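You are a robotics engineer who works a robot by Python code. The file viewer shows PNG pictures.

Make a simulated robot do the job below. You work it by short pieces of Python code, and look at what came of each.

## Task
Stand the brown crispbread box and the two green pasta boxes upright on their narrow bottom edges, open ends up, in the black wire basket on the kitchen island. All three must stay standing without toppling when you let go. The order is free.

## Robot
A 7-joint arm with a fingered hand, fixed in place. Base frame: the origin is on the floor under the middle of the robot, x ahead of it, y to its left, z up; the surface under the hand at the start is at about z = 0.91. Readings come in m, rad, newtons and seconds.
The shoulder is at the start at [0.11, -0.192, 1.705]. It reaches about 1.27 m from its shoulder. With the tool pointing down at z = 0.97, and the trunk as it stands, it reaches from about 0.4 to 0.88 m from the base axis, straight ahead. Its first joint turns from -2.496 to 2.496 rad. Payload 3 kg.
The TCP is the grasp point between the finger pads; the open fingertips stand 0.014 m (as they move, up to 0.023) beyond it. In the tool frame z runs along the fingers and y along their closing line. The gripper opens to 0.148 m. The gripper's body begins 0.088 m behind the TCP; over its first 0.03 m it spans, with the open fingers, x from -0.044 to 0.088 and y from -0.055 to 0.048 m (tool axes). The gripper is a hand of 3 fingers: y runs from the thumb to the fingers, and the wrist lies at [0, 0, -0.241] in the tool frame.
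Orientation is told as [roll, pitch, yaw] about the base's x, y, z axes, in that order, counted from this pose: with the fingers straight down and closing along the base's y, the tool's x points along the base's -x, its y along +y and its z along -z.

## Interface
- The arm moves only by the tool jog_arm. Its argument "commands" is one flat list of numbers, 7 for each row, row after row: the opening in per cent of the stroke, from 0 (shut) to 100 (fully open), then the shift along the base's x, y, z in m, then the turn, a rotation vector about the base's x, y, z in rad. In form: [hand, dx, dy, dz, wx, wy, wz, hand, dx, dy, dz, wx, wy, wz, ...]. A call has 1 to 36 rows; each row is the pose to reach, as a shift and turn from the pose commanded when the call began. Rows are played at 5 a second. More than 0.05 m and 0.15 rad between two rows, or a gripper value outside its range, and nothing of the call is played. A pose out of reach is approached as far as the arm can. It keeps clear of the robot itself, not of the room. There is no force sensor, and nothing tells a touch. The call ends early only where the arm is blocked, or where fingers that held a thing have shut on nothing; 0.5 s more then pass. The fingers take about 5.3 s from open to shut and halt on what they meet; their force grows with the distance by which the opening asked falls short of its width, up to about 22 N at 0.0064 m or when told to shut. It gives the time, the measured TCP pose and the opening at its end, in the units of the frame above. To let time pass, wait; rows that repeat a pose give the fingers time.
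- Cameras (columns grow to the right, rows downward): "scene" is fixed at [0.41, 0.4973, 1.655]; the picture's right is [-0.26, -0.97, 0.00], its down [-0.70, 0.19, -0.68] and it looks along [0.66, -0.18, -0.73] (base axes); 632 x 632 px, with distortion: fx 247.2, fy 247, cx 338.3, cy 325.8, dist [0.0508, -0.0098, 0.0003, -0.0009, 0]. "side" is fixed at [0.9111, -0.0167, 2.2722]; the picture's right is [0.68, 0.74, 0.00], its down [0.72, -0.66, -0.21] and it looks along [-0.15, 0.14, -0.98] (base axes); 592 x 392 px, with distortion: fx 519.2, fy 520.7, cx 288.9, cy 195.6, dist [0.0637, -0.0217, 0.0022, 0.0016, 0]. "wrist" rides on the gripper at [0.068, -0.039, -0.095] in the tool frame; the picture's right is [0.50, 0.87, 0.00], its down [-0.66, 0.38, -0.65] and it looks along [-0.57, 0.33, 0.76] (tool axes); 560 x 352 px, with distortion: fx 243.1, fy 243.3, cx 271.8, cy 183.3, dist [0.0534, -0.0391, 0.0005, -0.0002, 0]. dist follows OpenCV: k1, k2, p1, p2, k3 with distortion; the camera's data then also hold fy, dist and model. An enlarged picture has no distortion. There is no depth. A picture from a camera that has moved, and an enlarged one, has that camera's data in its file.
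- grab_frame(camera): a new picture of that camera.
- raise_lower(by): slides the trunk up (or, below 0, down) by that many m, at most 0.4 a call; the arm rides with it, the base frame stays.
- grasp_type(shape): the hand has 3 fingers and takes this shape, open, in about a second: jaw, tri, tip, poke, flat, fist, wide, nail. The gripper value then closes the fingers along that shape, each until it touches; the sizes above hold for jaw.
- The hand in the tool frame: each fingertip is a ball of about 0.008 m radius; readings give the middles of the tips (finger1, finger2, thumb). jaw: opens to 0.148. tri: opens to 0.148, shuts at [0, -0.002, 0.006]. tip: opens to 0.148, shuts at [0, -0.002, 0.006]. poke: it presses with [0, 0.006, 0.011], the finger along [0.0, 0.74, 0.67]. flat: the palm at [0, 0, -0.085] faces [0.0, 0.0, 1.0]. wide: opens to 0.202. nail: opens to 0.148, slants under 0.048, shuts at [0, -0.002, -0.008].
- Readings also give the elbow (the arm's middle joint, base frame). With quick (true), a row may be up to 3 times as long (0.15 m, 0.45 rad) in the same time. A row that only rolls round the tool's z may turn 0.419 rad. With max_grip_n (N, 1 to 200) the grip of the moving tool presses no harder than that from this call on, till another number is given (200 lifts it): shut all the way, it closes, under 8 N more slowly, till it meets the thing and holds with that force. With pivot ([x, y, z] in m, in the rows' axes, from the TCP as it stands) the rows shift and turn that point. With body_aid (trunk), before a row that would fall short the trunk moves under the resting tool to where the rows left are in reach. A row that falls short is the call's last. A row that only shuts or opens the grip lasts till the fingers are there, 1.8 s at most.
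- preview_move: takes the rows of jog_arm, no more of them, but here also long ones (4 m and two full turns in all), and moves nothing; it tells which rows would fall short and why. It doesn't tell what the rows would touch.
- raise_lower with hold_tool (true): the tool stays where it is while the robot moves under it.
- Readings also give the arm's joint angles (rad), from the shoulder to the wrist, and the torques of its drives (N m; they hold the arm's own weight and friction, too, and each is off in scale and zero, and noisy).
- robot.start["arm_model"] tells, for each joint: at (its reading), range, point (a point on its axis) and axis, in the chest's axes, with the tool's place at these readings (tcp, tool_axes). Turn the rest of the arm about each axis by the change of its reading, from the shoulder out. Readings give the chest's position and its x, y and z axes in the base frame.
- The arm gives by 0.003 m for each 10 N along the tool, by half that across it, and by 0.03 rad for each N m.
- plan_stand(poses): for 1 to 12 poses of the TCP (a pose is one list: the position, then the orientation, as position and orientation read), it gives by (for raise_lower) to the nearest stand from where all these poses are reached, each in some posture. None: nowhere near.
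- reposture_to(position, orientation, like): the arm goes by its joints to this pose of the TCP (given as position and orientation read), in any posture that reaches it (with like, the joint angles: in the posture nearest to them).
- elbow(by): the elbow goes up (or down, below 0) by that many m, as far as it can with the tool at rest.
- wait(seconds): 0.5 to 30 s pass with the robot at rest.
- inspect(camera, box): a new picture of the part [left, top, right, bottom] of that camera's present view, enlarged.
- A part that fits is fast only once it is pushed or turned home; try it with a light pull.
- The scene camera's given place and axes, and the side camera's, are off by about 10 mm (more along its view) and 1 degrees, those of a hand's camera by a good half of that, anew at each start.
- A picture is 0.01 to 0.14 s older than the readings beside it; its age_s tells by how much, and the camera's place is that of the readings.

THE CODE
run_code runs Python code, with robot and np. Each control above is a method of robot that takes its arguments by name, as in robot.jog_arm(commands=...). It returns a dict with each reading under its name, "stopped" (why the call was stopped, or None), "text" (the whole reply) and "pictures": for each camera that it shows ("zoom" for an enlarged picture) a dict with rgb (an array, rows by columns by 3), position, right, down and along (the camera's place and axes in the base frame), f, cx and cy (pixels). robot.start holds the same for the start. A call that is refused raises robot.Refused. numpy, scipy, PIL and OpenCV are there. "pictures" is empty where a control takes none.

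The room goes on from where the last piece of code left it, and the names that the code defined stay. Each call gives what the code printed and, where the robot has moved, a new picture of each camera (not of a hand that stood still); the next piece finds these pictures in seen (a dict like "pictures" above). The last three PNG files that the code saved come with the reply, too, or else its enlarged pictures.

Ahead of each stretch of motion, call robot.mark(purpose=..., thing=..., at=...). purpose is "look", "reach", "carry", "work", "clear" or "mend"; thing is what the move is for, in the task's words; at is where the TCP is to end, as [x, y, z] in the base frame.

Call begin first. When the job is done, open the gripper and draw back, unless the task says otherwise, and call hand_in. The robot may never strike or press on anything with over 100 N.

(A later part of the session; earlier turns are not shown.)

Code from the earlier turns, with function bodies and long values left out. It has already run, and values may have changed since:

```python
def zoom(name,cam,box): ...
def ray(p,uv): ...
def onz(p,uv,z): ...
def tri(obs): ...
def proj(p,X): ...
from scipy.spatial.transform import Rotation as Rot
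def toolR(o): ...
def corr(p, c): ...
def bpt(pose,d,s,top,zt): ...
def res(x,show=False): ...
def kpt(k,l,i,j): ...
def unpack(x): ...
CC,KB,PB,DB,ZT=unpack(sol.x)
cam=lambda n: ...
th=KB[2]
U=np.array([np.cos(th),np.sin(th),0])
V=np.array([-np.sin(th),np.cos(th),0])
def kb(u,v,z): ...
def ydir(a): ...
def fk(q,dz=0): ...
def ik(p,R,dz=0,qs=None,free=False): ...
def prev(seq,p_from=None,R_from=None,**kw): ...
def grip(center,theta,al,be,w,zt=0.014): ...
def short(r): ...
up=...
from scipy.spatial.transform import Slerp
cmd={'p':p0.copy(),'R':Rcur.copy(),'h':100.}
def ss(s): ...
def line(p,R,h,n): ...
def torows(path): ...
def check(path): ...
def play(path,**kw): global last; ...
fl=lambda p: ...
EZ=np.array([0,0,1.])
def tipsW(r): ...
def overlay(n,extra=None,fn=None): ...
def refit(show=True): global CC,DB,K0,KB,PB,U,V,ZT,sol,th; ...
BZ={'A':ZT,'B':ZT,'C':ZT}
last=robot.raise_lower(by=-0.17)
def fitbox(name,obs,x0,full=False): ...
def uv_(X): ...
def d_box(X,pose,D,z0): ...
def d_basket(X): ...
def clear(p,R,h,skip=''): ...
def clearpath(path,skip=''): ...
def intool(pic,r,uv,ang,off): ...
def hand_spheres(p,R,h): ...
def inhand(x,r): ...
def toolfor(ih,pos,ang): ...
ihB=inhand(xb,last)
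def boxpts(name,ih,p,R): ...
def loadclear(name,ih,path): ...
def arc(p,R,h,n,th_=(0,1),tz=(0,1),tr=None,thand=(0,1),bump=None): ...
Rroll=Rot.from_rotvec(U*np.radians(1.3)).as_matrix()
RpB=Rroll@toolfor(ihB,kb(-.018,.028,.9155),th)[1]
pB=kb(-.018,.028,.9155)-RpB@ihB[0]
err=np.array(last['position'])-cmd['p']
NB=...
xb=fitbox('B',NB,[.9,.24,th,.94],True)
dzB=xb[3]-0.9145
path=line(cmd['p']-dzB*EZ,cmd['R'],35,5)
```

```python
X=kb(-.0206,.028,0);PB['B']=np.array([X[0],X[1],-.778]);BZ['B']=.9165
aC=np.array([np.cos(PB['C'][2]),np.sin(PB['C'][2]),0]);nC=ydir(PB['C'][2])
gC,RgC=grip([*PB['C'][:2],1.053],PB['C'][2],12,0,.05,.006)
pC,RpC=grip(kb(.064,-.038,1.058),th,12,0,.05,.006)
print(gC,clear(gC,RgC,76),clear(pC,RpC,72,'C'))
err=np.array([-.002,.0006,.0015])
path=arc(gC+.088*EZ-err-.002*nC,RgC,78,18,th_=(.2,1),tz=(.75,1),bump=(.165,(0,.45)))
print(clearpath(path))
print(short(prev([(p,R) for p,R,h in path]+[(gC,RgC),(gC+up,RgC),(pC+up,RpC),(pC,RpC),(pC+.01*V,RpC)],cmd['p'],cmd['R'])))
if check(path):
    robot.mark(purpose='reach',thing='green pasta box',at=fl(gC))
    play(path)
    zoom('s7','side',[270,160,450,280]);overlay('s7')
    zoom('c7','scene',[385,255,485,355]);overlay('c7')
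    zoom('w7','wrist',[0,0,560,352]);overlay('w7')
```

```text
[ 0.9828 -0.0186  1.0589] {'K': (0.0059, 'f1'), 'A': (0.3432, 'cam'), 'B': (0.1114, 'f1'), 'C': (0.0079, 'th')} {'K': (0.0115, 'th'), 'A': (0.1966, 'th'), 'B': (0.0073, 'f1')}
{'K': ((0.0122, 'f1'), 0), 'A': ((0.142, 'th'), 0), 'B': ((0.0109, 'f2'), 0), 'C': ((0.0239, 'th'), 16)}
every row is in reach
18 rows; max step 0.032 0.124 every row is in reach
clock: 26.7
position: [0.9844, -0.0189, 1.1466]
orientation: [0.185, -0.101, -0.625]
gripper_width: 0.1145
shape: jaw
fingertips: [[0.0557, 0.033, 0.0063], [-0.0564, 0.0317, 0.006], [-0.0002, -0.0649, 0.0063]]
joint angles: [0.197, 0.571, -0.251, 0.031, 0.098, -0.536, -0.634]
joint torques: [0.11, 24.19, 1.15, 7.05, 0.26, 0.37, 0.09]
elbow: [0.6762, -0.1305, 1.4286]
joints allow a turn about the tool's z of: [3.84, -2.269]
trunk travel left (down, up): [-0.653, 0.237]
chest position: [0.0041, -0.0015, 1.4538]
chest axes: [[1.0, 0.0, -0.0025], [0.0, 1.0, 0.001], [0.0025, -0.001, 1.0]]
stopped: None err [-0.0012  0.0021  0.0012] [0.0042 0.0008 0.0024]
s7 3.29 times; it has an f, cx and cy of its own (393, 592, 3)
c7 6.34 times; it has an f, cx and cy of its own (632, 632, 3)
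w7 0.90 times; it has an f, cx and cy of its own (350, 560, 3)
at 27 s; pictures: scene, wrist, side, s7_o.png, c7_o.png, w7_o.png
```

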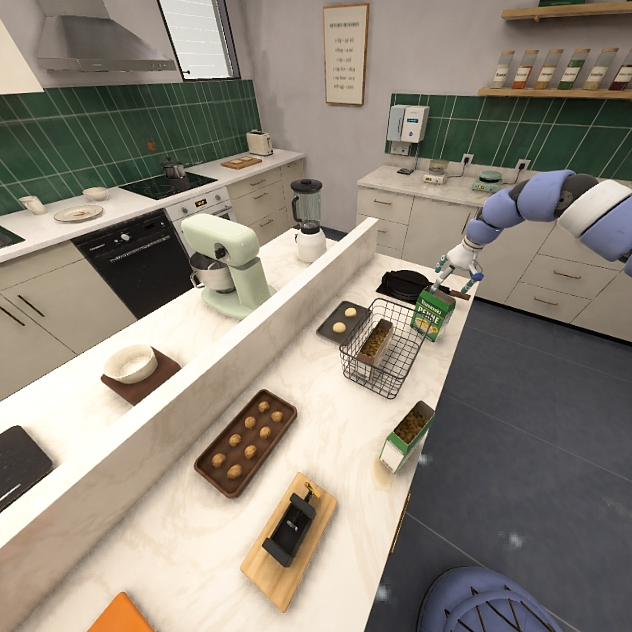

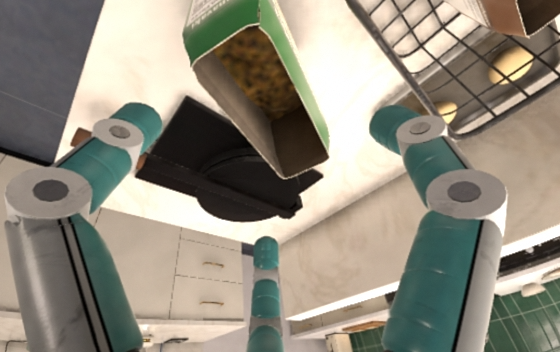

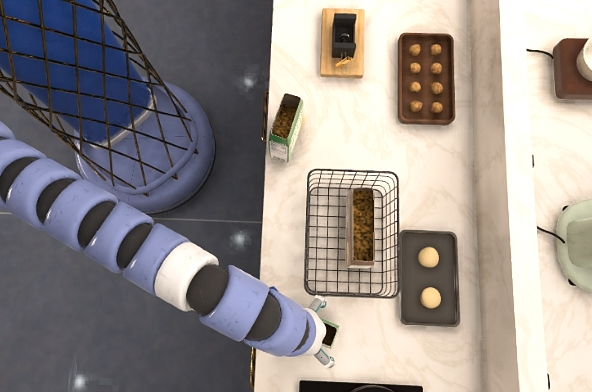

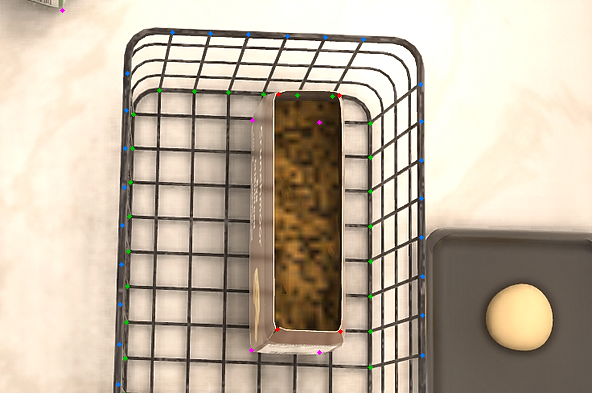

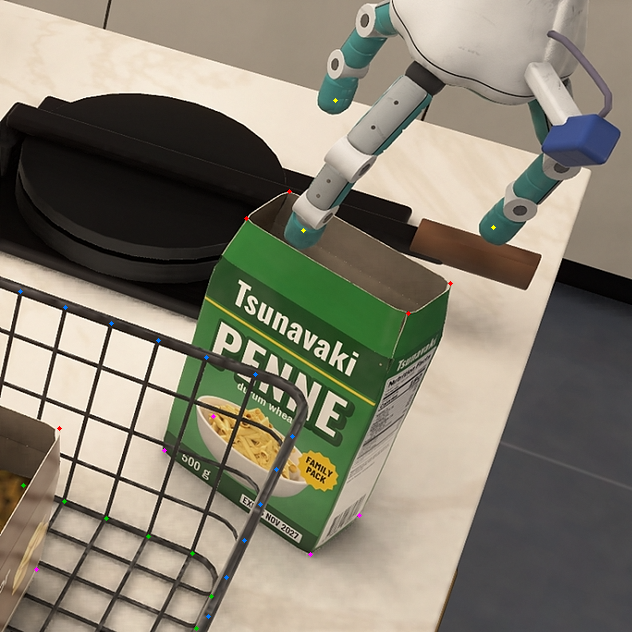

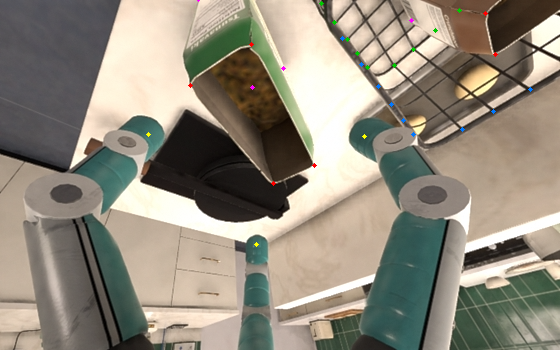

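```python
err=np.array(last['position'])-cmd['p']
path=arc(gC-err-.001*nC,RgC,68,6,thand=(.3,1))
print(clearpath([(p+err,R,h) for p,R,h in path]))
path.append((path[-1][0],RgC,33))
if check(path):
    robot.mark(purpose='reach',thing='green pasta box',at=fl(gC))
    play(path,max_grip_n=18)
    T=tipsW(last)-np.array([*PB['C'][:2],0]);print(np.c_[T@aC,T@nC,T[:,2]])
    zoom('c7','scene',[385,255,485,355]);overlay('c7')
    zoom('w7','wrist',[0,0,560,352]);overlay('w7')
```

```text
{'K': ((0.0107, 'f1'), 5), 'A': ((0.3442, 'cam'), 5), 'B': ((0.1157, 'f1'), 5), 'C': ((0.0076, 'f2'), 5)}
7 rows; max step 0.021 0.0 every row is in reach
clock: 29.9
position: [0.9827, -0.0211, 1.0581]
orientation: [0.186, -0.1, -0.624]
gripper_width: 0.0594
shape: jaw
fingertips: [[0.0406, 0.0244, 0.0063], [-0.0254, 0.0071, 0.0034], [-0.0005, -0.0322, 0.0034]]
joint angles: [0.215, 0.538, -0.265, 0.014, 0.051, -0.485, -0.641]
joint torques: [1.25, 28.14, -0.52, 10.47, 0.36, 1.52, 0.1]
elbow: [0.6756, -0.1274, 1.3757]
joints allow a turn about the tool's z of: [3.84, -2.269]
trunk travel left (down, up): [-0.657, 0.233]
chest position: [0.0042, -0.0017, 1.4538]
chest axes: [[1.0, 0.0, -0.0026], [0.0, 1.0, 0.0011], [0.0026, -0.0011, 1.0]]
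stopped: None err [-0.0017  0.0005  0.0005] [0.0056 0.0011 0.0035]
[[-0.0004  0.0341  1.0524]
 [ 0.0168 -0.0316  1.0586]
 [-0.0286 -0.0298  1.0489]]
c7 6.34 times; it has an f, cx and cy of its own (632, 632, 3)
w7 0.90 times; it has an f, cx and cy of its own (350, 560, 3)
at 30 s; pictures: scene, wrist, side, c7_o.png, w7_o.png
```

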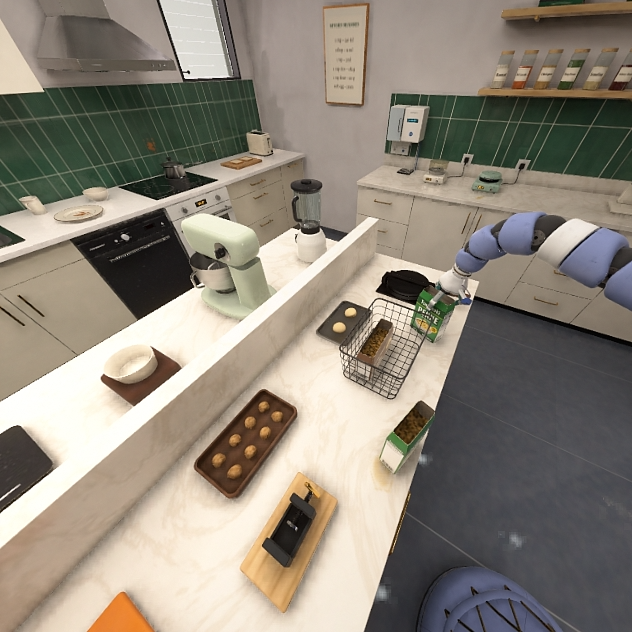

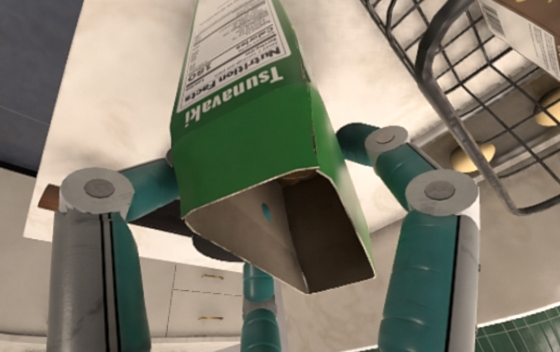

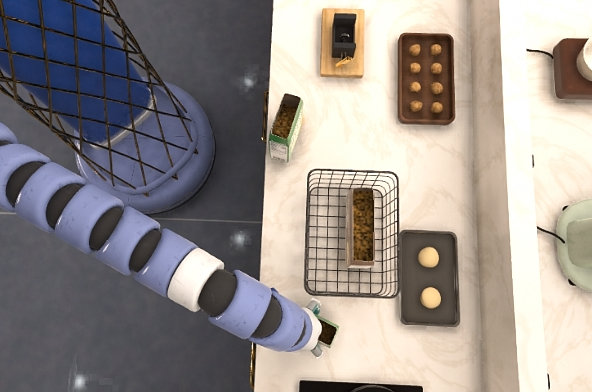

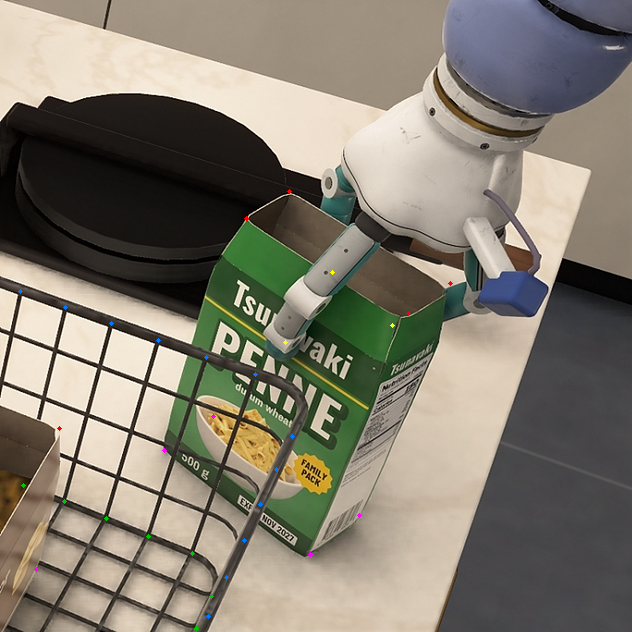

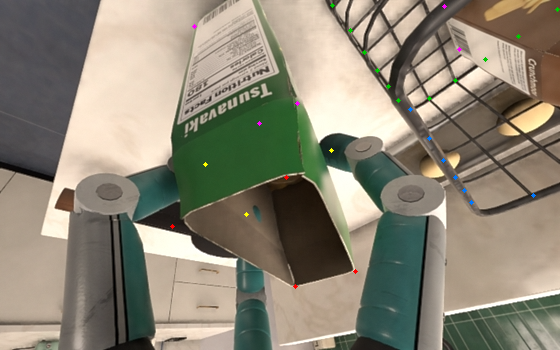

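```python
s0=cmd['p'].copy();n=8
path=[(s0+0.18*ss(i/n)*EZ+0.006*ss(i/n*2)*U,cmd['R'],33) for i in range(1,n+1)]
ihC=inhand([*PB['C'],ZT,0,0],last);print(loadclear('C',ihC,path))
if check(path):
    robot.mark(purpose='carry',thing='green pasta box',at=fl(pC))
    play(path)
    zoom('s7','side',[260,280,380,360])
    zoom('c7','scene',[395,220,495,320])
    zoom('w7','wrist',[0,0,560,352])
```

```text
{'K': (0.042, 0), 'A': (0.377, 0), 'B': (0.1466, 0)}
8 rows; max step 0.033 0.0 every row is in reach
clock: 32.4
position: [0.9876, -0.0236, 1.2399]
orientation: [0.185, -0.101, -0.625]
gripper_width: 0.0583
shape: jaw
fingertips: [[0.0435, 0.0237, 0.0065], [-0.0235, 0.0072, 0.0027], [0.0004, -0.0311, 0.0044]]
joint angles: [0.061, 0.6, -0.152, 0.049, 0.112, -0.592, -0.681]
joint torques: [1.49, 36.65, 2.11, 14.87, 0.36, 2.27, 0.1]
elbow: [0.6773, -0.1187, 1.4885]
joints allow a turn about the tool's z of: [3.84, -2.269]
trunk travel left (down, up): [-0.657, 0.233]
chest position: [0.0035, -0.0016, 1.4546]
chest axes: [[1.0, 0.0001, -0.003], [-0.0001, 1.0, 0.001], [0.003, -0.001, 1.0]]
stopped: None err [-0.0011  0.0022  0.0023] [0.0042 0.0008 0.0024]
s7 4.95 times; it has an f, cx and cy of its own (393, 592, 3)
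c7 6.38 times; it has an f, cx and cy of its own (632, 632, 3)
w7 0.90 times; it has an f, cx and cy of its own (350, 560, 3)
at 32 s; pictures: scene, wrist, side, 151_zoom.png, 152_zoom.png, 153_zoom.png
```

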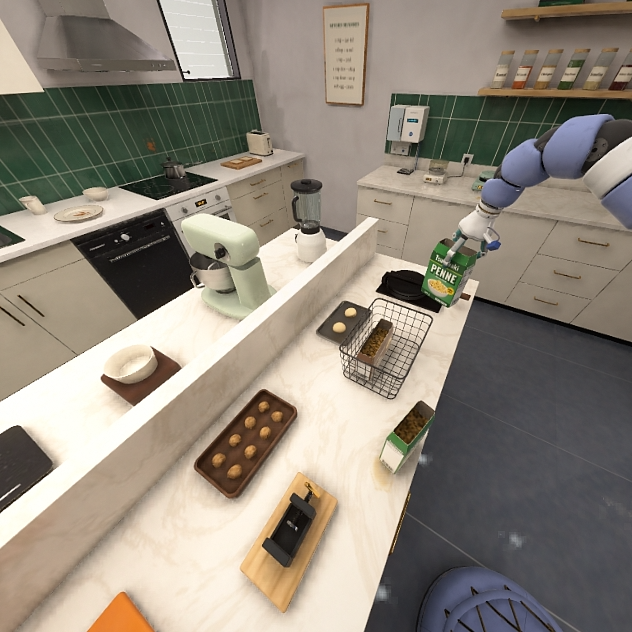

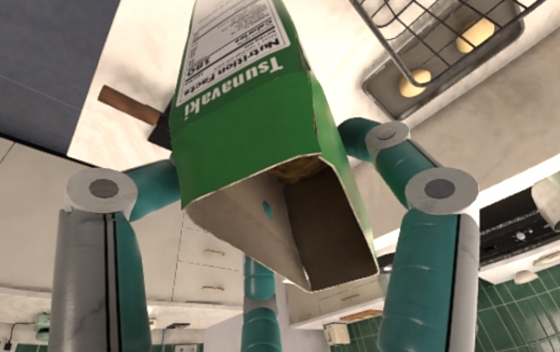

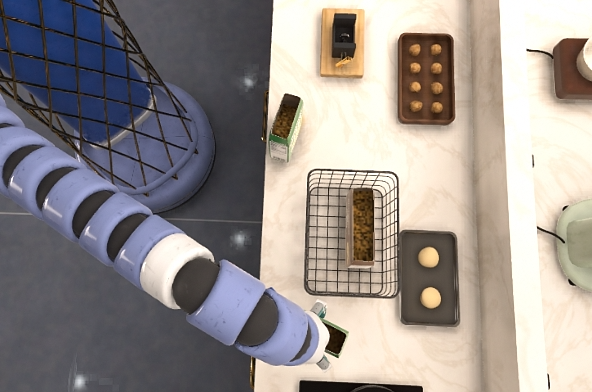

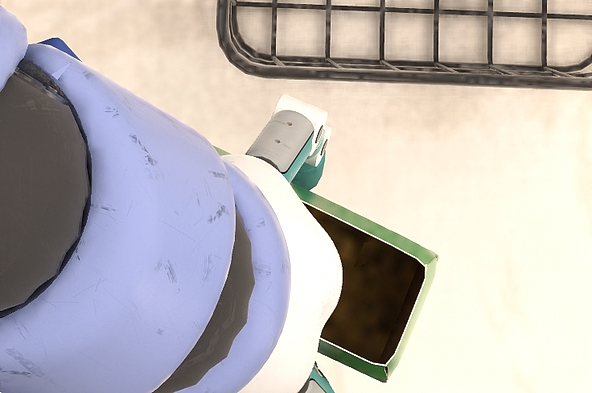

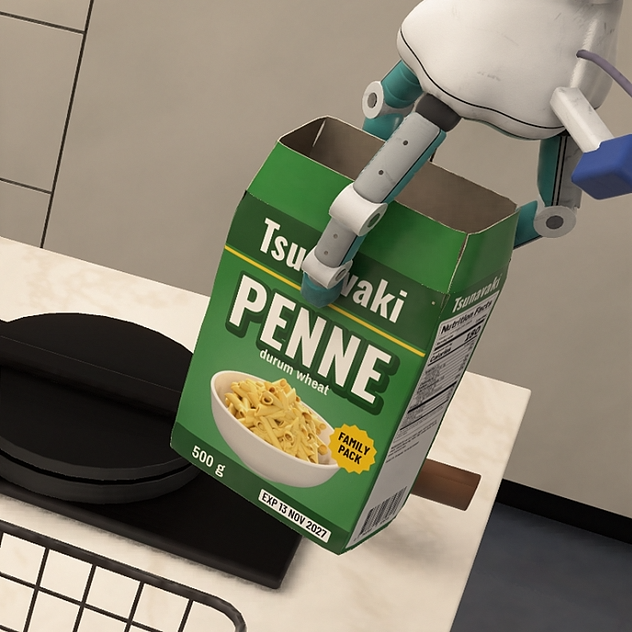

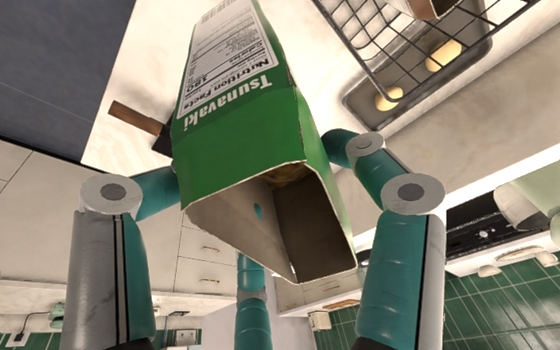

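```python
NC=[('C1',1,'s7',(427,265)),('C2',1,'s7',(386,366)),
('C1',1,'c7',(278,139)),('C2',1,'c7',(326,116)),('C3',1,'c7',(520,207)),('C4',1,'c7',(468,235)),('C1',0,'c7',(169,447)),('C4',0,'c7',(339,556)),('C3',0,'c7',(397,520)),
('C4',1,'w7',(308,160)),('C3',1,'w7',(182,210)),('C2',1,'w7',(298,284)),('C1',1,'w7',(358,267))]
xc=fitbox('C',NC,[.98,-.01,.43,1.09],True);print(xc,np.degrees(xc[[2,4,5]]))
ihC=inhand(xc,last)
pC,RpC=toolfor(ihC,kb(.064,-.038,.916),th);print(pC,uv_(pC),RpC[:,2]@U,RpC[:,2]@V)
err=np.array([-.0017,.0015,.0015])
path=arc(pC+0.13*EZ-err,RpC,33,15,th_=(0,.85),tz=(.72,1),tr=(0,.9))
print(loadclear('C',ihC,path),clearpath(path,'C'));check(path)
print(short(prev([(p,R) for p,R,h in path]+[(pC,RpC),(pC+.01*V,RpC)],cmd['p'],cmd['R'])))
```

```text
res px [-0.  2. -1.  1. -2.  2.  1. -0.  0. -2.  2. -1.  1.  2. -1.  1. -1. -2. -0. -3.  2.  1.  1. -0.  2.  1.]
[ 0.9828 -0.0114  0.3964  1.0897 -0.019  -0.0095] [22.7095 -1.0872 -0.5428]
[0.899  0.1277 1.0659] [ 0.0652 -0.054   1.0659] 0.19935429910482888 0.03012856065602574
{'K': (0.0194, 14), 'A': (0.2292, 12), 'B': (0.0141, 14)} {'K': ((0.1201, 'th'), 14), 'A': ((0.2399, 'th'), 14), 'B': ((0.1403, 'f1'), 14)}
15 rows; max step 0.021 0.131 every row is in reach
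every row is in reach
at 32 s; pictures: scene, wrist, side
```

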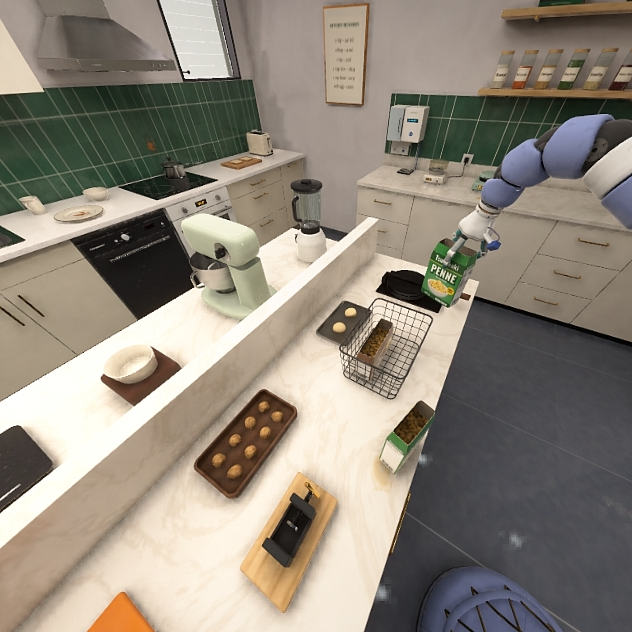

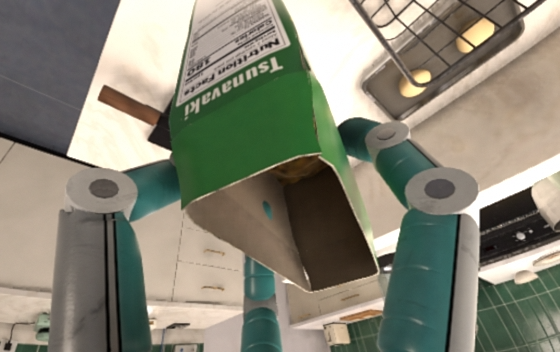

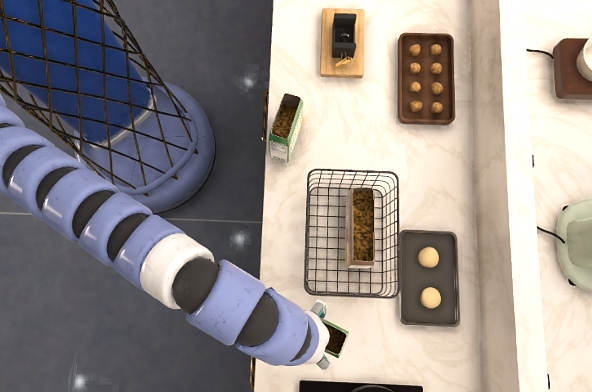

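```python
pC,RpC=toolfor(ihC,kb(.064,-.037,.916),th)
path=arc(pC+0.03*EZ-err,RpC,33,21,th_=(0,.58),tz=(.52,1),tr=(0,.62))
print(loadclear('C',ihC,path),clearpath(path,'C'))
if check(path):
    robot.mark(purpose='carry',thing='green pasta box',at=fl(pC))
    play(path)
    zoom('s7','side',[275,220,410,310])
    zoom('c7','scene',[345,285,455,395])
    zoom('w7','wrist',[0,0,560,352])
```

```text
{'K': (0.0116, 20), 'A': (0.2295, 11), 'B': (0.0129, 14)} {'K': ((0.0339, 'th'), 20), 'A': ((0.2073, 'th'), 20), 'B': ((0.0433, 'f1'), 20)}
21 rows; max step 0.022 0.136 every row is in reach
clock: 37.9
position: [0.8987, 0.1279, 1.0961]
orientation: [0.186, -0.082, -1.806]
gripper_width: 0.0574
shape: jaw
fingertips: [[0.0432, 0.0223, 0.0073], [-0.0233, 0.0068, 0.0019], [0.0002, -0.0296, 0.0043]]
joint angles: [0.023, 0.559, -0.328, 0.021, -0.133, -0.559, 0.845]
joint torques: [0.7, 33.69, 1.07, 14.7, -0.5, 1.6, 0.08]
elbow: [0.6349, 0.016, 1.4027]
joints allow a turn about the tool's z of: [2.443, -3.84]
trunk travel left (down, up): [-0.657, 0.233]
chest position: [0.0054, -0.0015, 1.45]
chest axes: [[1.0, 0.0, -0.0028], [0.0, 1.0, 0.0004], [0.0028, -0.0004, 1.0]]
stopped: None err [-0.0027  0.001   0.0017] [-0.0019  0.0013  0.0015]
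s7 4.39 times; it has an f, cx and cy of its own (393, 592, 3)
c7 5.76 times; it has an f, cx and cy of its own (632, 632, 3)
w7 0.90 times; it has an f, cx and cy of its own (350, 560, 3)
at 38 s; pictures: scene, wrist, side, 160_zoom.png, 161_zoom.png, 162_zoom.png
```

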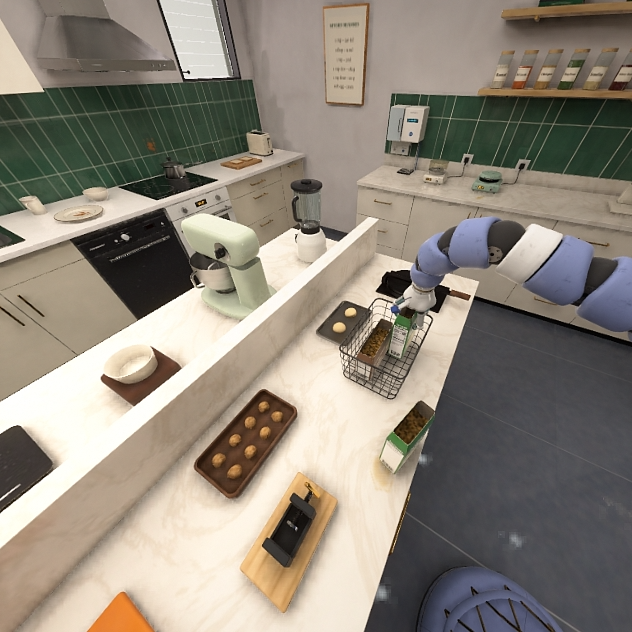

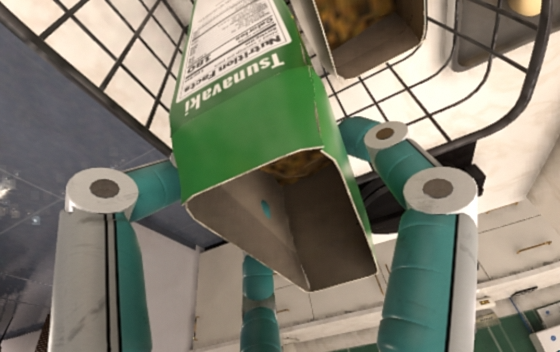

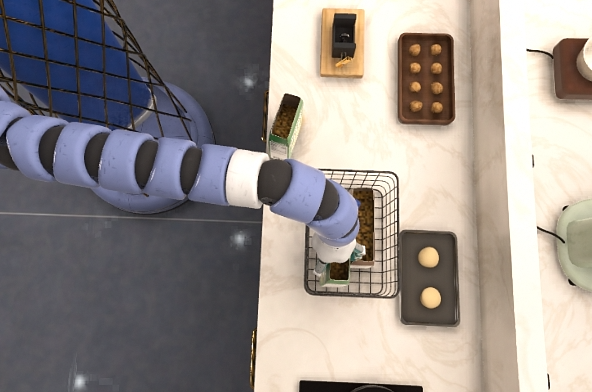

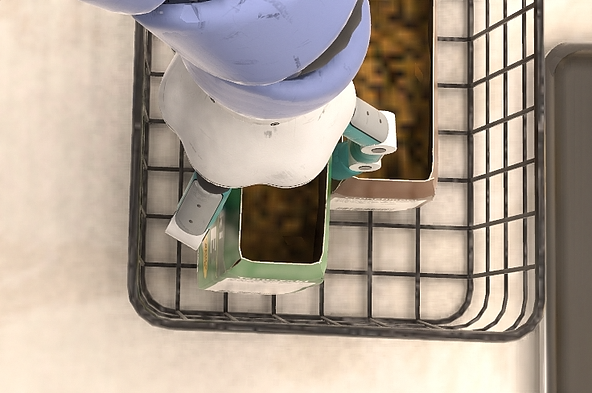

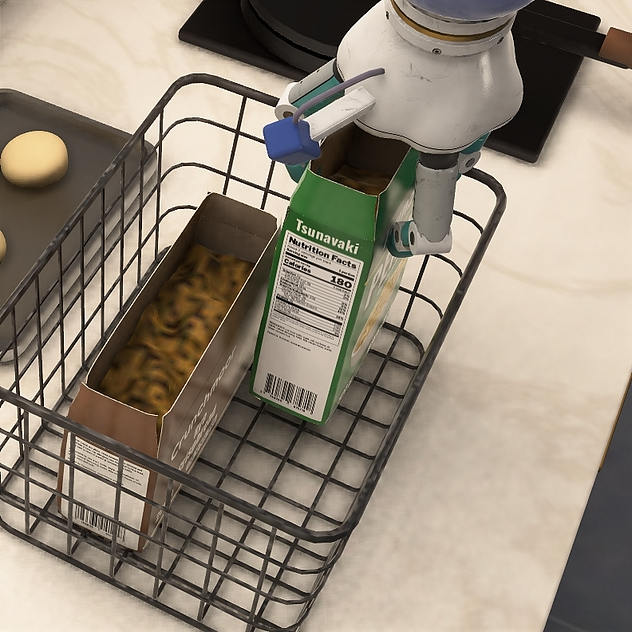

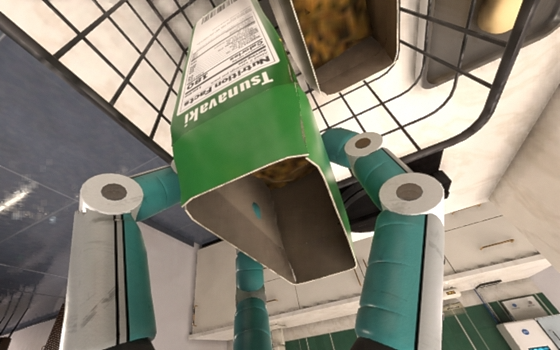

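```python
NC=[('C1',1,'s7',(321,262)),('C2',1,'s7',(240,259)),('C2',0,'s7',(197,288)),
('C3',1,'c7',(379,197)),('C4',1,'c7',(306,168)),('C4',0,'c7',(250,393)),('C3',0,'c7',(323,425)),
('C4',1,'w7',(310,153)),('C3',1,'w7',(181,207)),('C2',1,'w7',(296,284)),('C1',1,'w7',(356,268))]
xc=fitbox('C',NC,[.91,.14,th,.945],True);print(xc,np.degrees(xc[[2,4,5]]),uv_([xc[0],xc[1],xc[3]]))
ihC=inhand(xc,last)
def to_cmd(p,R):
    Rm=toolR(last['orientation']);return p-(np.array(last['position'])-cmd['p']),R@Rm.T@cmd['R']
pC,RpC=toolfor(ihC,kb(.065,-.037,.9155),th)
pc,Rc=to_cmd(pC,RpC);print(pc-cmd['p'])
path=line(pc,Rc,33,5)
print(loadclear('C',ihC,path),clearpath(path,'C'))
if np.linalg.norm((pc-cmd['p'])[:2])<0.008 and check(path):
    robot.mark(purpose='carry',thing='green pasta box',at=fl(pC))
    play(path)
    zoom('s7','side',[275,220,410,310])
    zoom('c7','scene',[345,285,455,395])
    zoom('w7','wrist',[0,0,560,352])
```

```text
res px [-0.  3.  1.  0.  1. -1. -1. -1.  1.  1. -1. -1.  2.  1. -0. -1.  0. -0. -1.  2.  0.  1.]
[ 0.9101  0.138  -0.8147  0.9465 -0.0132 -0.0108] [-46.6804  -0.7543  -0.6184] [ 0.0658 -0.0388  0.9465]
[ 0.0008 -0.001  -0.0313]
{'K': (0.0079, 4), 'A': (0.2308, 0), 'B': (0.0107, 0)} {'K': ((0.0137, 'th'), 4), 'A': ((0.2068, 'th'), 1), 'B': ((0.0183, 'f1'), 4)}
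5 rows; max step 0.009 0.01 every row is in reach
clock: 39.5
position: [0.9008, 0.1268, 1.064]
orientation: [0.185, -0.062, -1.782]
gripper_width: 0.057
shape: jaw
fingertips: [[0.0414, 0.0227, 0.0073], [-0.0234, 0.0041, 0.0017], [0.0002, -0.0296, 0.0043]]
joint angles: [0.052, 0.548, -0.344, 0.009, -0.134, -0.529, 0.834]
joint torques: [0.7, 32.78, 0.03, 14.48, -0.49, 1.81, 0.0]
elbow: [0.6319, 0.0098, 1.3859]
joints allow a turn about the tool's z of: [2.443, -3.84]
trunk travel left (down, up): [-0.657, 0.233]
chest position: [0.0043, -0.0, 1.4556]
chest axes: [[1.0, 0.0001, -0.0028], [-0.0001, 1.0, 0.0005], [0.0028, -0.0005, 1.0]]
stopped: None err [-0.0014  0.0009  0.0008] [ 0.0009 -0.0002 -0.0033]
s7 4.39 times; it has an f, cx and cy of its own (393, 592, 3)
c7 5.76 times; it has an f, cx and cy of its own (632, 632, 3)
w7 0.90 times; it has an f, cx and cy of its own (350, 560, 3)
at 39 s; pictures: scene, wrist, side, 166_zoom.png, 167_zoom.png, 168_zoom.png
```

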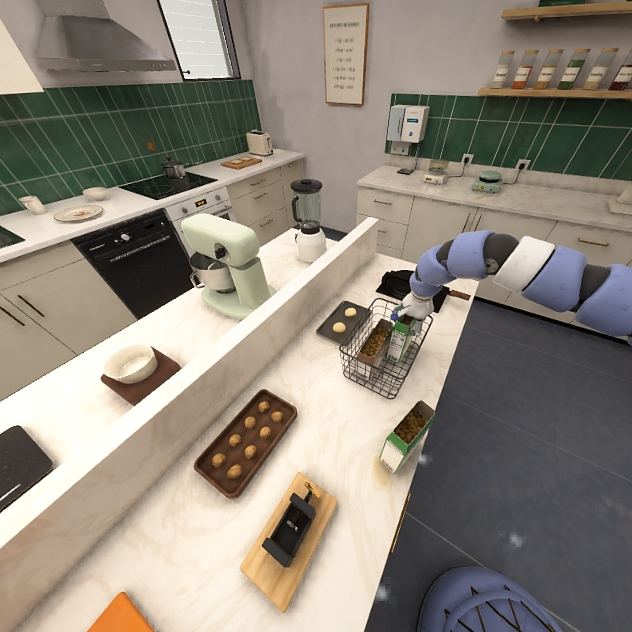

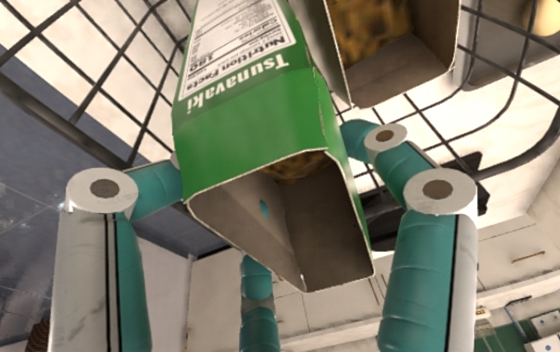

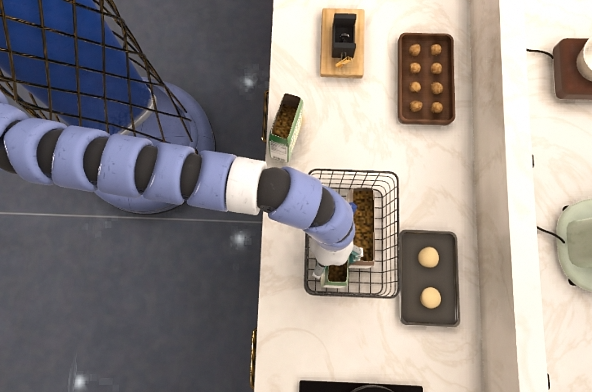

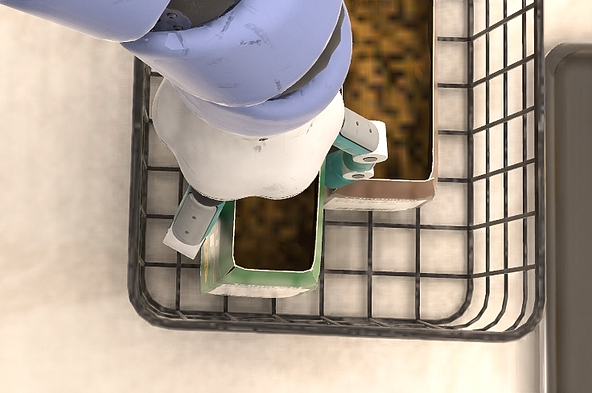

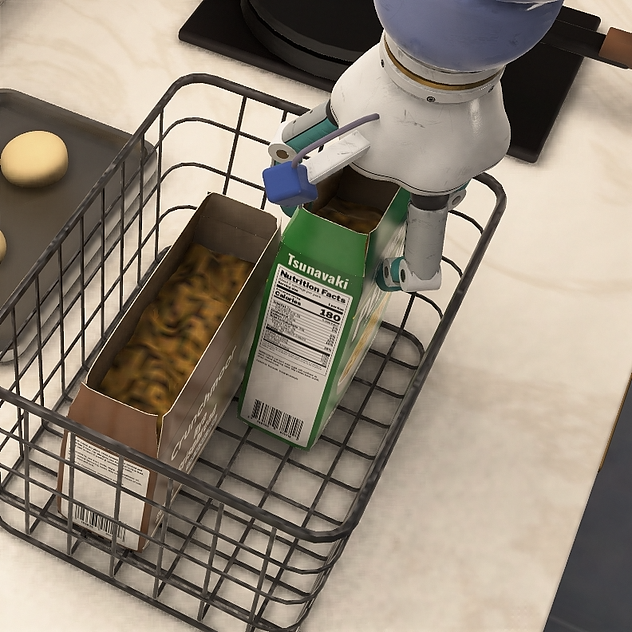

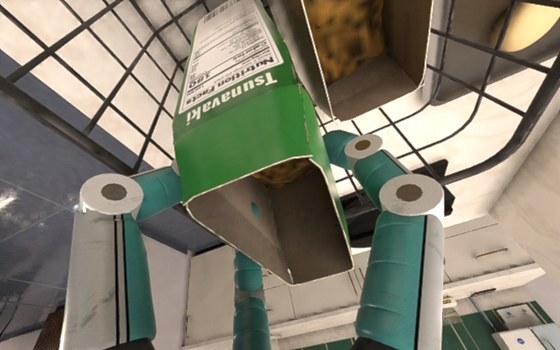

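```python
NC=[('C1',1,'s7',(312,270)),('C2',1,'s7',(233,266)),('C2',0,'s7',(201,291)),
('C3',1,'c7',(370,234)),('C4',1,'c7',(300,205)),('C4',0,'c7',(238,418)),('C3',0,'c7',(309,449)),
('C4',1,'w7',(313,154)),('C3',1,'w7',(183,205)),('C2',1,'w7',(292,285)),('C1',1,'w7',(352,269))]
xc=fitbox('C',NC,[.91,.14,th,.92],True);print(xc,np.degrees(xc[[2,4,5]]),uv_([xc[0],xc[1],xc[3]]))
p=cmd['p']-0.002*EZ
print(clear(np.array(last['position']),toolR(last['orientation']),72,'C'))
if xc[3]<0.919:
    robot.mark(purpose='clear',thing='green pasta box',at=fl(p))
    play([(p,cmd['R'],33),(p,cmd['R'],72)])
    print([uv_(t) for t in tipsW(last)])
    zoom('s7','side',[275,220,410,310])
    zoom('c7','scene',[345,285,455,395])
    zoom('w7','wrist',[0,0,560,352])
```

```text
res px [-0.  2.  1.  1. -0. -1. -1.  1.  1.  1. -2. -1.  1.  3. -0. -0. -0.  0. -0.  1.  1.  1.]
[ 0.9136  0.1404 -0.8172  0.9156  0.0116 -0.0016] [-46.8222   0.6626  -0.0911] [ 0.0665 -0.0347  0.9156]
{'K': (0.0043, 'th'), 'A': (0.2003, 'th'), 'B': (0.0098, 'f1')}
clock: 41.3
position: [0.9008, 0.1273, 1.0623]
orientation: [0.185, -0.06, -1.781]
gripper_width: 0.1097
shape: jaw
fingertips: [[0.0542, 0.0309, 0.0052], [-0.0527, 0.032, 0.0061], [-0.0009, -0.0626, 0.0066]]
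joint angles: [0.049, 0.548, -0.34, 0.009, -0.134, -0.527, 0.833]
joint torques: [0.57, 22.64, 0.31, 5.86, -0.2, 0.32, -0.01]
elbow: [0.6344, 0.0086, 1.3838]
joints allow a turn about the tool's z of: [2.443, -3.84]
trunk travel left (down, up): [-0.657, 0.233]
chest position: [0.0027, 0.0003, 1.4552]
chest axes: [[1.0, 0.0, -0.0023], [0.0, 1.0, 0.0005], [0.0023, -0.0005, 1.0]]
stopped: None err [-0.0014  0.0014  0.0011] [ 0.0029 -0.0006 -0.0023]
[array([0.0635, 0.0095, 1.0596]), array([ 0.1227, -0.0794,  1.0654]), array([ 0.0172, -0.0875,  1.0444])]
s7 4.39 times; it has an f, cx and cy of its own (393, 592, 3)
c7 5.76 times; it has an f, cx and cy of its own (632, 632, 3)
w7 0.90 times; it has an f, cx and cy of its own (350, 560, 3)
at 41 s; pictures: scene, wrist, side, 171_zoom.png, 172_zoom.png, 173_zoom.png
```

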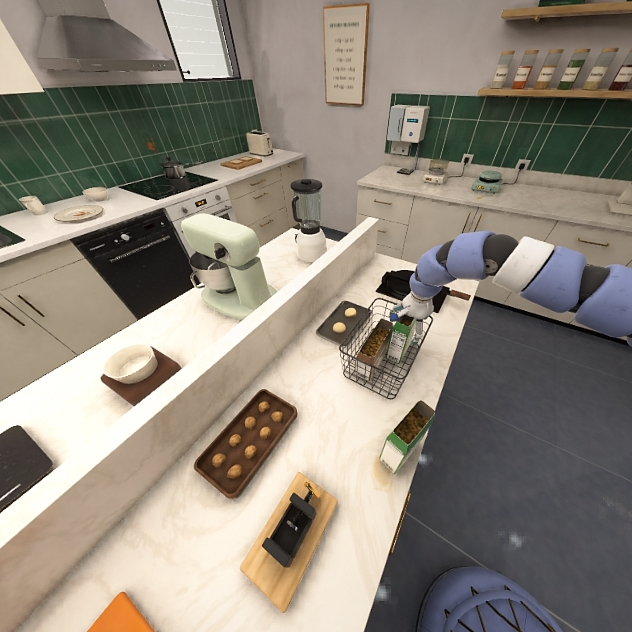

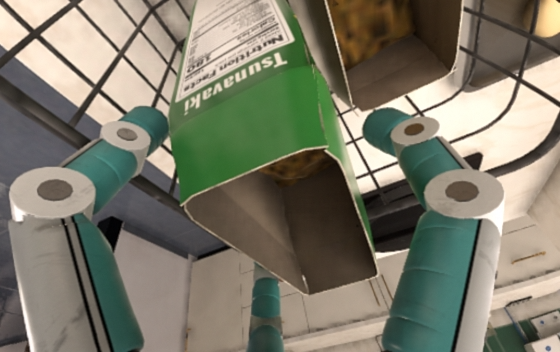

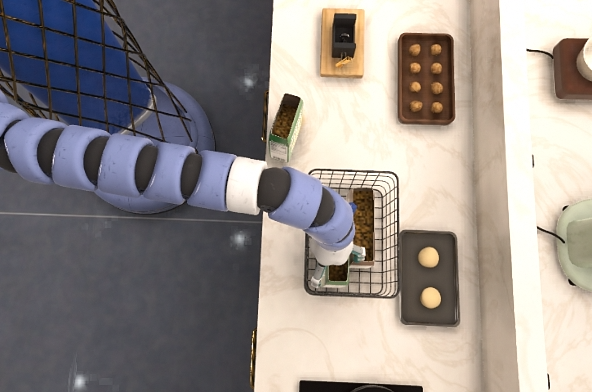

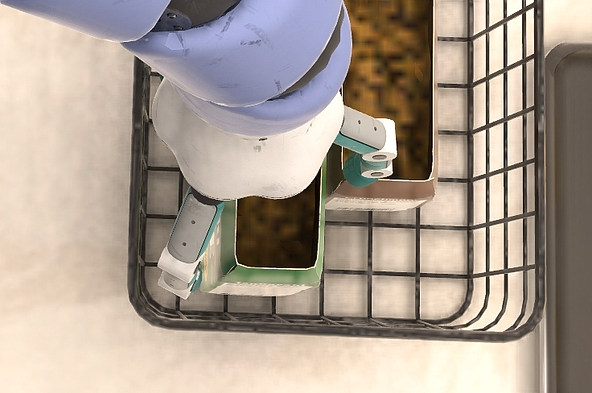

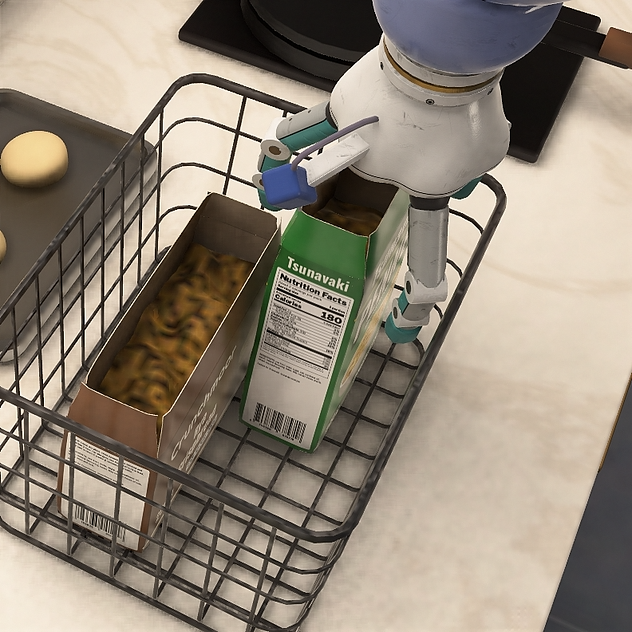

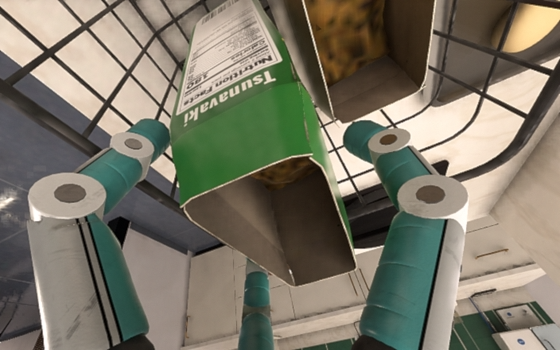

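```python
NC=[('C1',1,'s7',(315,267)),('C2',1,'s7',(236,264)),('C2',0,'s7',(203,291)),
('C3',1,'c7',(368,236)),('C4',1,'c7',(297,207)),('C4',0,'c7',(240,421)),('C3',0,'c7',(312,452)),
('C4',1,'w7',(313,153)),('C3',1,'w7',(181,207)),('C2',1,'w7',(295,287)),('C1',1,'w7',(356,271))]
xc=fitbox('C',NC,[.91,.14,th,.92],True);print(xc,np.degrees(xc[[2,4,5]]),uv_([xc[0],xc[1],xc[3]]))
PB['C']=xc[:3].copy();BZ['C']=xc[3]
aA=np.array([np.cos(PB['A'][2]),np.sin(PB['A'][2]),0]);nA=ydir(PB['A'][2])
for al in (12,16):
  gA,RgA=grip([*PB['A'][:2],1.053],PB['A'][2],al,0,.05,.006)
  pA,RpA=grip(kb(-.062,-.037,1.06),th,al,0,.05,.006)
  for d in (.14,.17,.2,.23):
    D=d*EZ
    print(al,d,'up:',short(prev([(gA+h*EZ-D,RgA) for h in [.08,0,.04,.08,.1,.12,.14,.16,.18]],cmd['p'],cmd['R'])))
    print('    place:',short(prev([(gA+.06*EZ-D,RgA),(pA+up-D,RpA),(pA-D,RpA),(pA-D+.005*V,RpA),(pA-D+.01*V,RpA)],cmd['p'],cmd['R'])))
```

```text
res px [-0.  1.  1.  1. -1. -1.  1.  1.  3.  3. -2. -1.  0.  2.  1. -1.  0.  0.  0.  1.  2.  1.]
[ 0.9128  0.1404 -0.7975  0.9154  0.0072 -0.0072] [-45.6913   0.4121  -0.4139] [ 0.0659 -0.0352  0.9154]
12 0.14 up: would fall short: row 1, 2, 3, 4, 5, 6, 7, 8, 9 (row 1: joint 3, 6 at its end (1 is at the shoulder); short by 0.132 m and 0.122 rad; the last pose is in reach with the t
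    place: would fall short: row 1, 2 (row 1: joint 3, 6 at its end (1 is at the shoulder); short by 0.115 m and 0.105 rad; another posture of the arm reaches the last pose; with bo
12 0.17 up: would fall short: row 1, 4, 5, 6, 7, 8, 9 (row 1: joint 3, 6 at its end (1 is at the shoulder); short by 0.093 m and 0.087 rad; the last pose is in reach with the trunk m
    place: every row is in reach
12 0.2 up: would fall short: row 6, 7, 8, 9 (row 6: joint 3, 6 at its end (1 is at the shoulder); short by 0.023 m and 0.017 rad; the last pose is in reach with the trunk moved by 0
    place: every row is in reach
12 0.23 up: would fall short: row 7, 8, 9 (row 7: joint 3, 6 at its end (1 is at the shoulder); short by 0.012 m and 0.017 rad; the last pose is in reach with the trunk moved by 0.1 
    place: would fall short: row 5 (row 5: the arm can't take that pose from this posture; short by 0.008 m and 0.0 rad; the last pose is in reach with the trunk moved by -0.05 m; w
16 0.14 up: would fall short: row 1, 2, 3, 4, 5, 6, 7, 8, 9 (row 1: joint 3, 6 at its end (1 is at the shoulder); short by 0.124 m and 0.122 rad; the last pose is in reach with the t
    place: would fall short: row 1, 2 (row 1: joint 3, 6 at its end (1 is at the shoulder); short by 0.115 m and 0.105 rad; another posture of the arm reaches the last pose; with bo
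16 0.17 up: would fall short: row 1, 4, 5, 6, 7, 8, 9 (row 1: joint 3, 6 at its end (1 is at the shoulder); short by 0.081 m and 0.087 rad; the last pose is in reach with the trunk m
    place: every row is in reach
16 0.2 up: would fall short: row 5, 6, 7, 8, 9 (row 5: joint 3, 6 at its end (1 is at the shoulder); short by 0.005 m and 0.0 rad; the last pose is in reach with the trunk moved by 
    place: every row is in reach
16 0.23 up: would fall short: row 7, 8, 9 (row 7: joint 3, 6 at its end (1 is at the shoulder); short by 0.016 m and 0.0 rad; the last pose is in reach with the trunk moved by 0.1 m;
    place: would fall short: row 5 (row 5: the arm can't take that pose from this posture; short by 0.008 m and 0.0 rad; the last pose is in reach with the trunk moved by -0.05 m; w
at 41 s; pictures: scene, wrist, side
```

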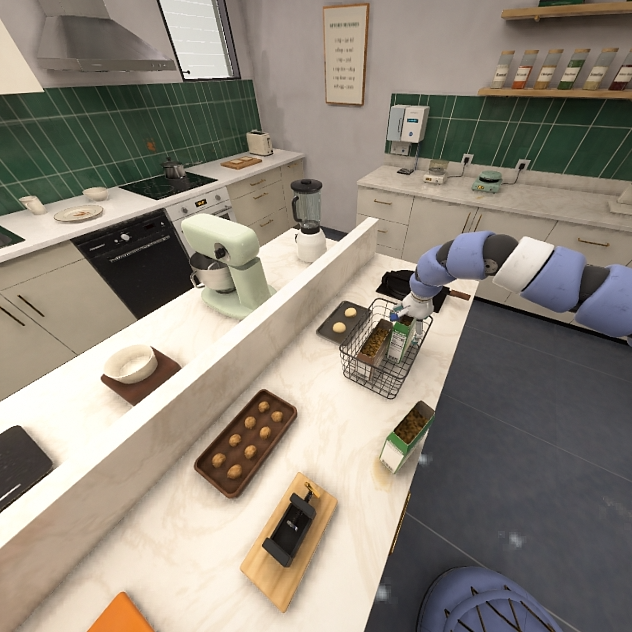

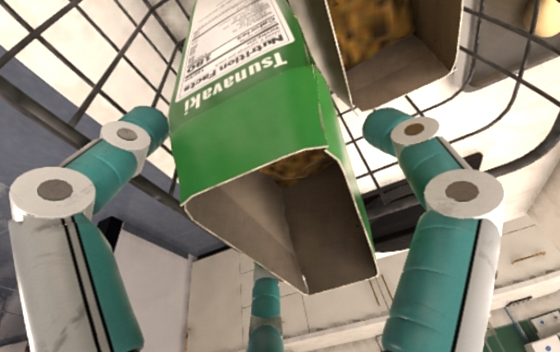

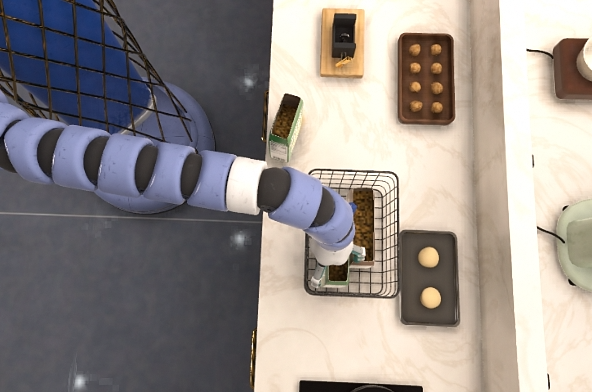

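```python
print(clearpath([(np.array(last['position'])+z*EZ,toolR(last['orientation']),73) for z in np.linspace(0,.1,11)]))
robot.mark(purpose='clear',thing='green pasta box',at=fl(cmd['p']+.215*EZ))
last=robot.raise_lower(by=0.215);print(last['text'])
cmd['p']=cmd['p']+.215*EZ;err=np.array(last['position'])-cmd['p'];print(err)
gA,RgA=grip([*PB['A'][:2],1.053],PB['A'][2],12,0,.05,.006)
pA,RpA=grip(kb(-.062,-.037,1.06),th,12,0,.05,.006)
path=arc(gA+.085*EZ-err,RgA,78,15,tz=(0,.9))
print(clearpath(path));check(path)
zoom('s7','side',[235,85,355,165]);overlay('s7')
zoom('c7','scene',[325,285,475,485]);overlay('c7')
```

```text
{'K': ((0.0034, 'th'), 0), 'A': ((0.1999, 'th'), 0), 'B': ((0.0082, 'f1'), 0), 'C': ((0.0098, 'f1'), 0)}
clock: 44.4
position: [0.9014, 0.1279, 1.2772]
orientation: [0.185, -0.06, -1.781]
gripper_width: 0.1095
shape: jaw
fingertips: [[0.0542, 0.0309, 0.0052], [-0.0527, 0.032, 0.0061], [-0.0009, -0.0626, 0.0066]]
joint angles: [0.052, 0.553, -0.344, 0.005, -0.126, -0.525, 0.834]
joint torques: [1.24, 22.19, 0.93, 6.1, -0.14, 0.28, 0.04]
elbow: [0.6311, 0.0093, 1.5961]
trunk travel left (down, up): [-0.872, 0.018]
chest position: [0.0043, -0.0013, 1.6659]
chest axes: [[1.0, 0.0, -0.0024], [0.0, 1.0, 0.0005], [0.0024, -0.0005, 1.0]]
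[-0.0008  0.002   0.001 ]
{'K': ((0.0922, 'f1'), 10), 'A': ((0.0168, 'th'), 12), 'B': ((0.1411, 'f1'), 8), 'C': ((0.1126, 'f1'), 5)}
15 rows; max step 0.038 0.034 would fall short: row 10, 11, 12, 13, 14, 15 (row 10: joint 2, 3 at its end (1 is at the shoulder); short by 0.012 m and 0.017 rad; another posture of the arm reaches the last pose; with body_aid the robot looks for a place from which the rows are in reach)
s7 4.93 times; it has an f, cx and cy of its own (393, 592, 3)
c7 3.21 times; it has an f, cx and cy of its own (632, 632, 3)
at 44 s; pictures: scene, wrist, side, s7_o.png, c7_o.png
```

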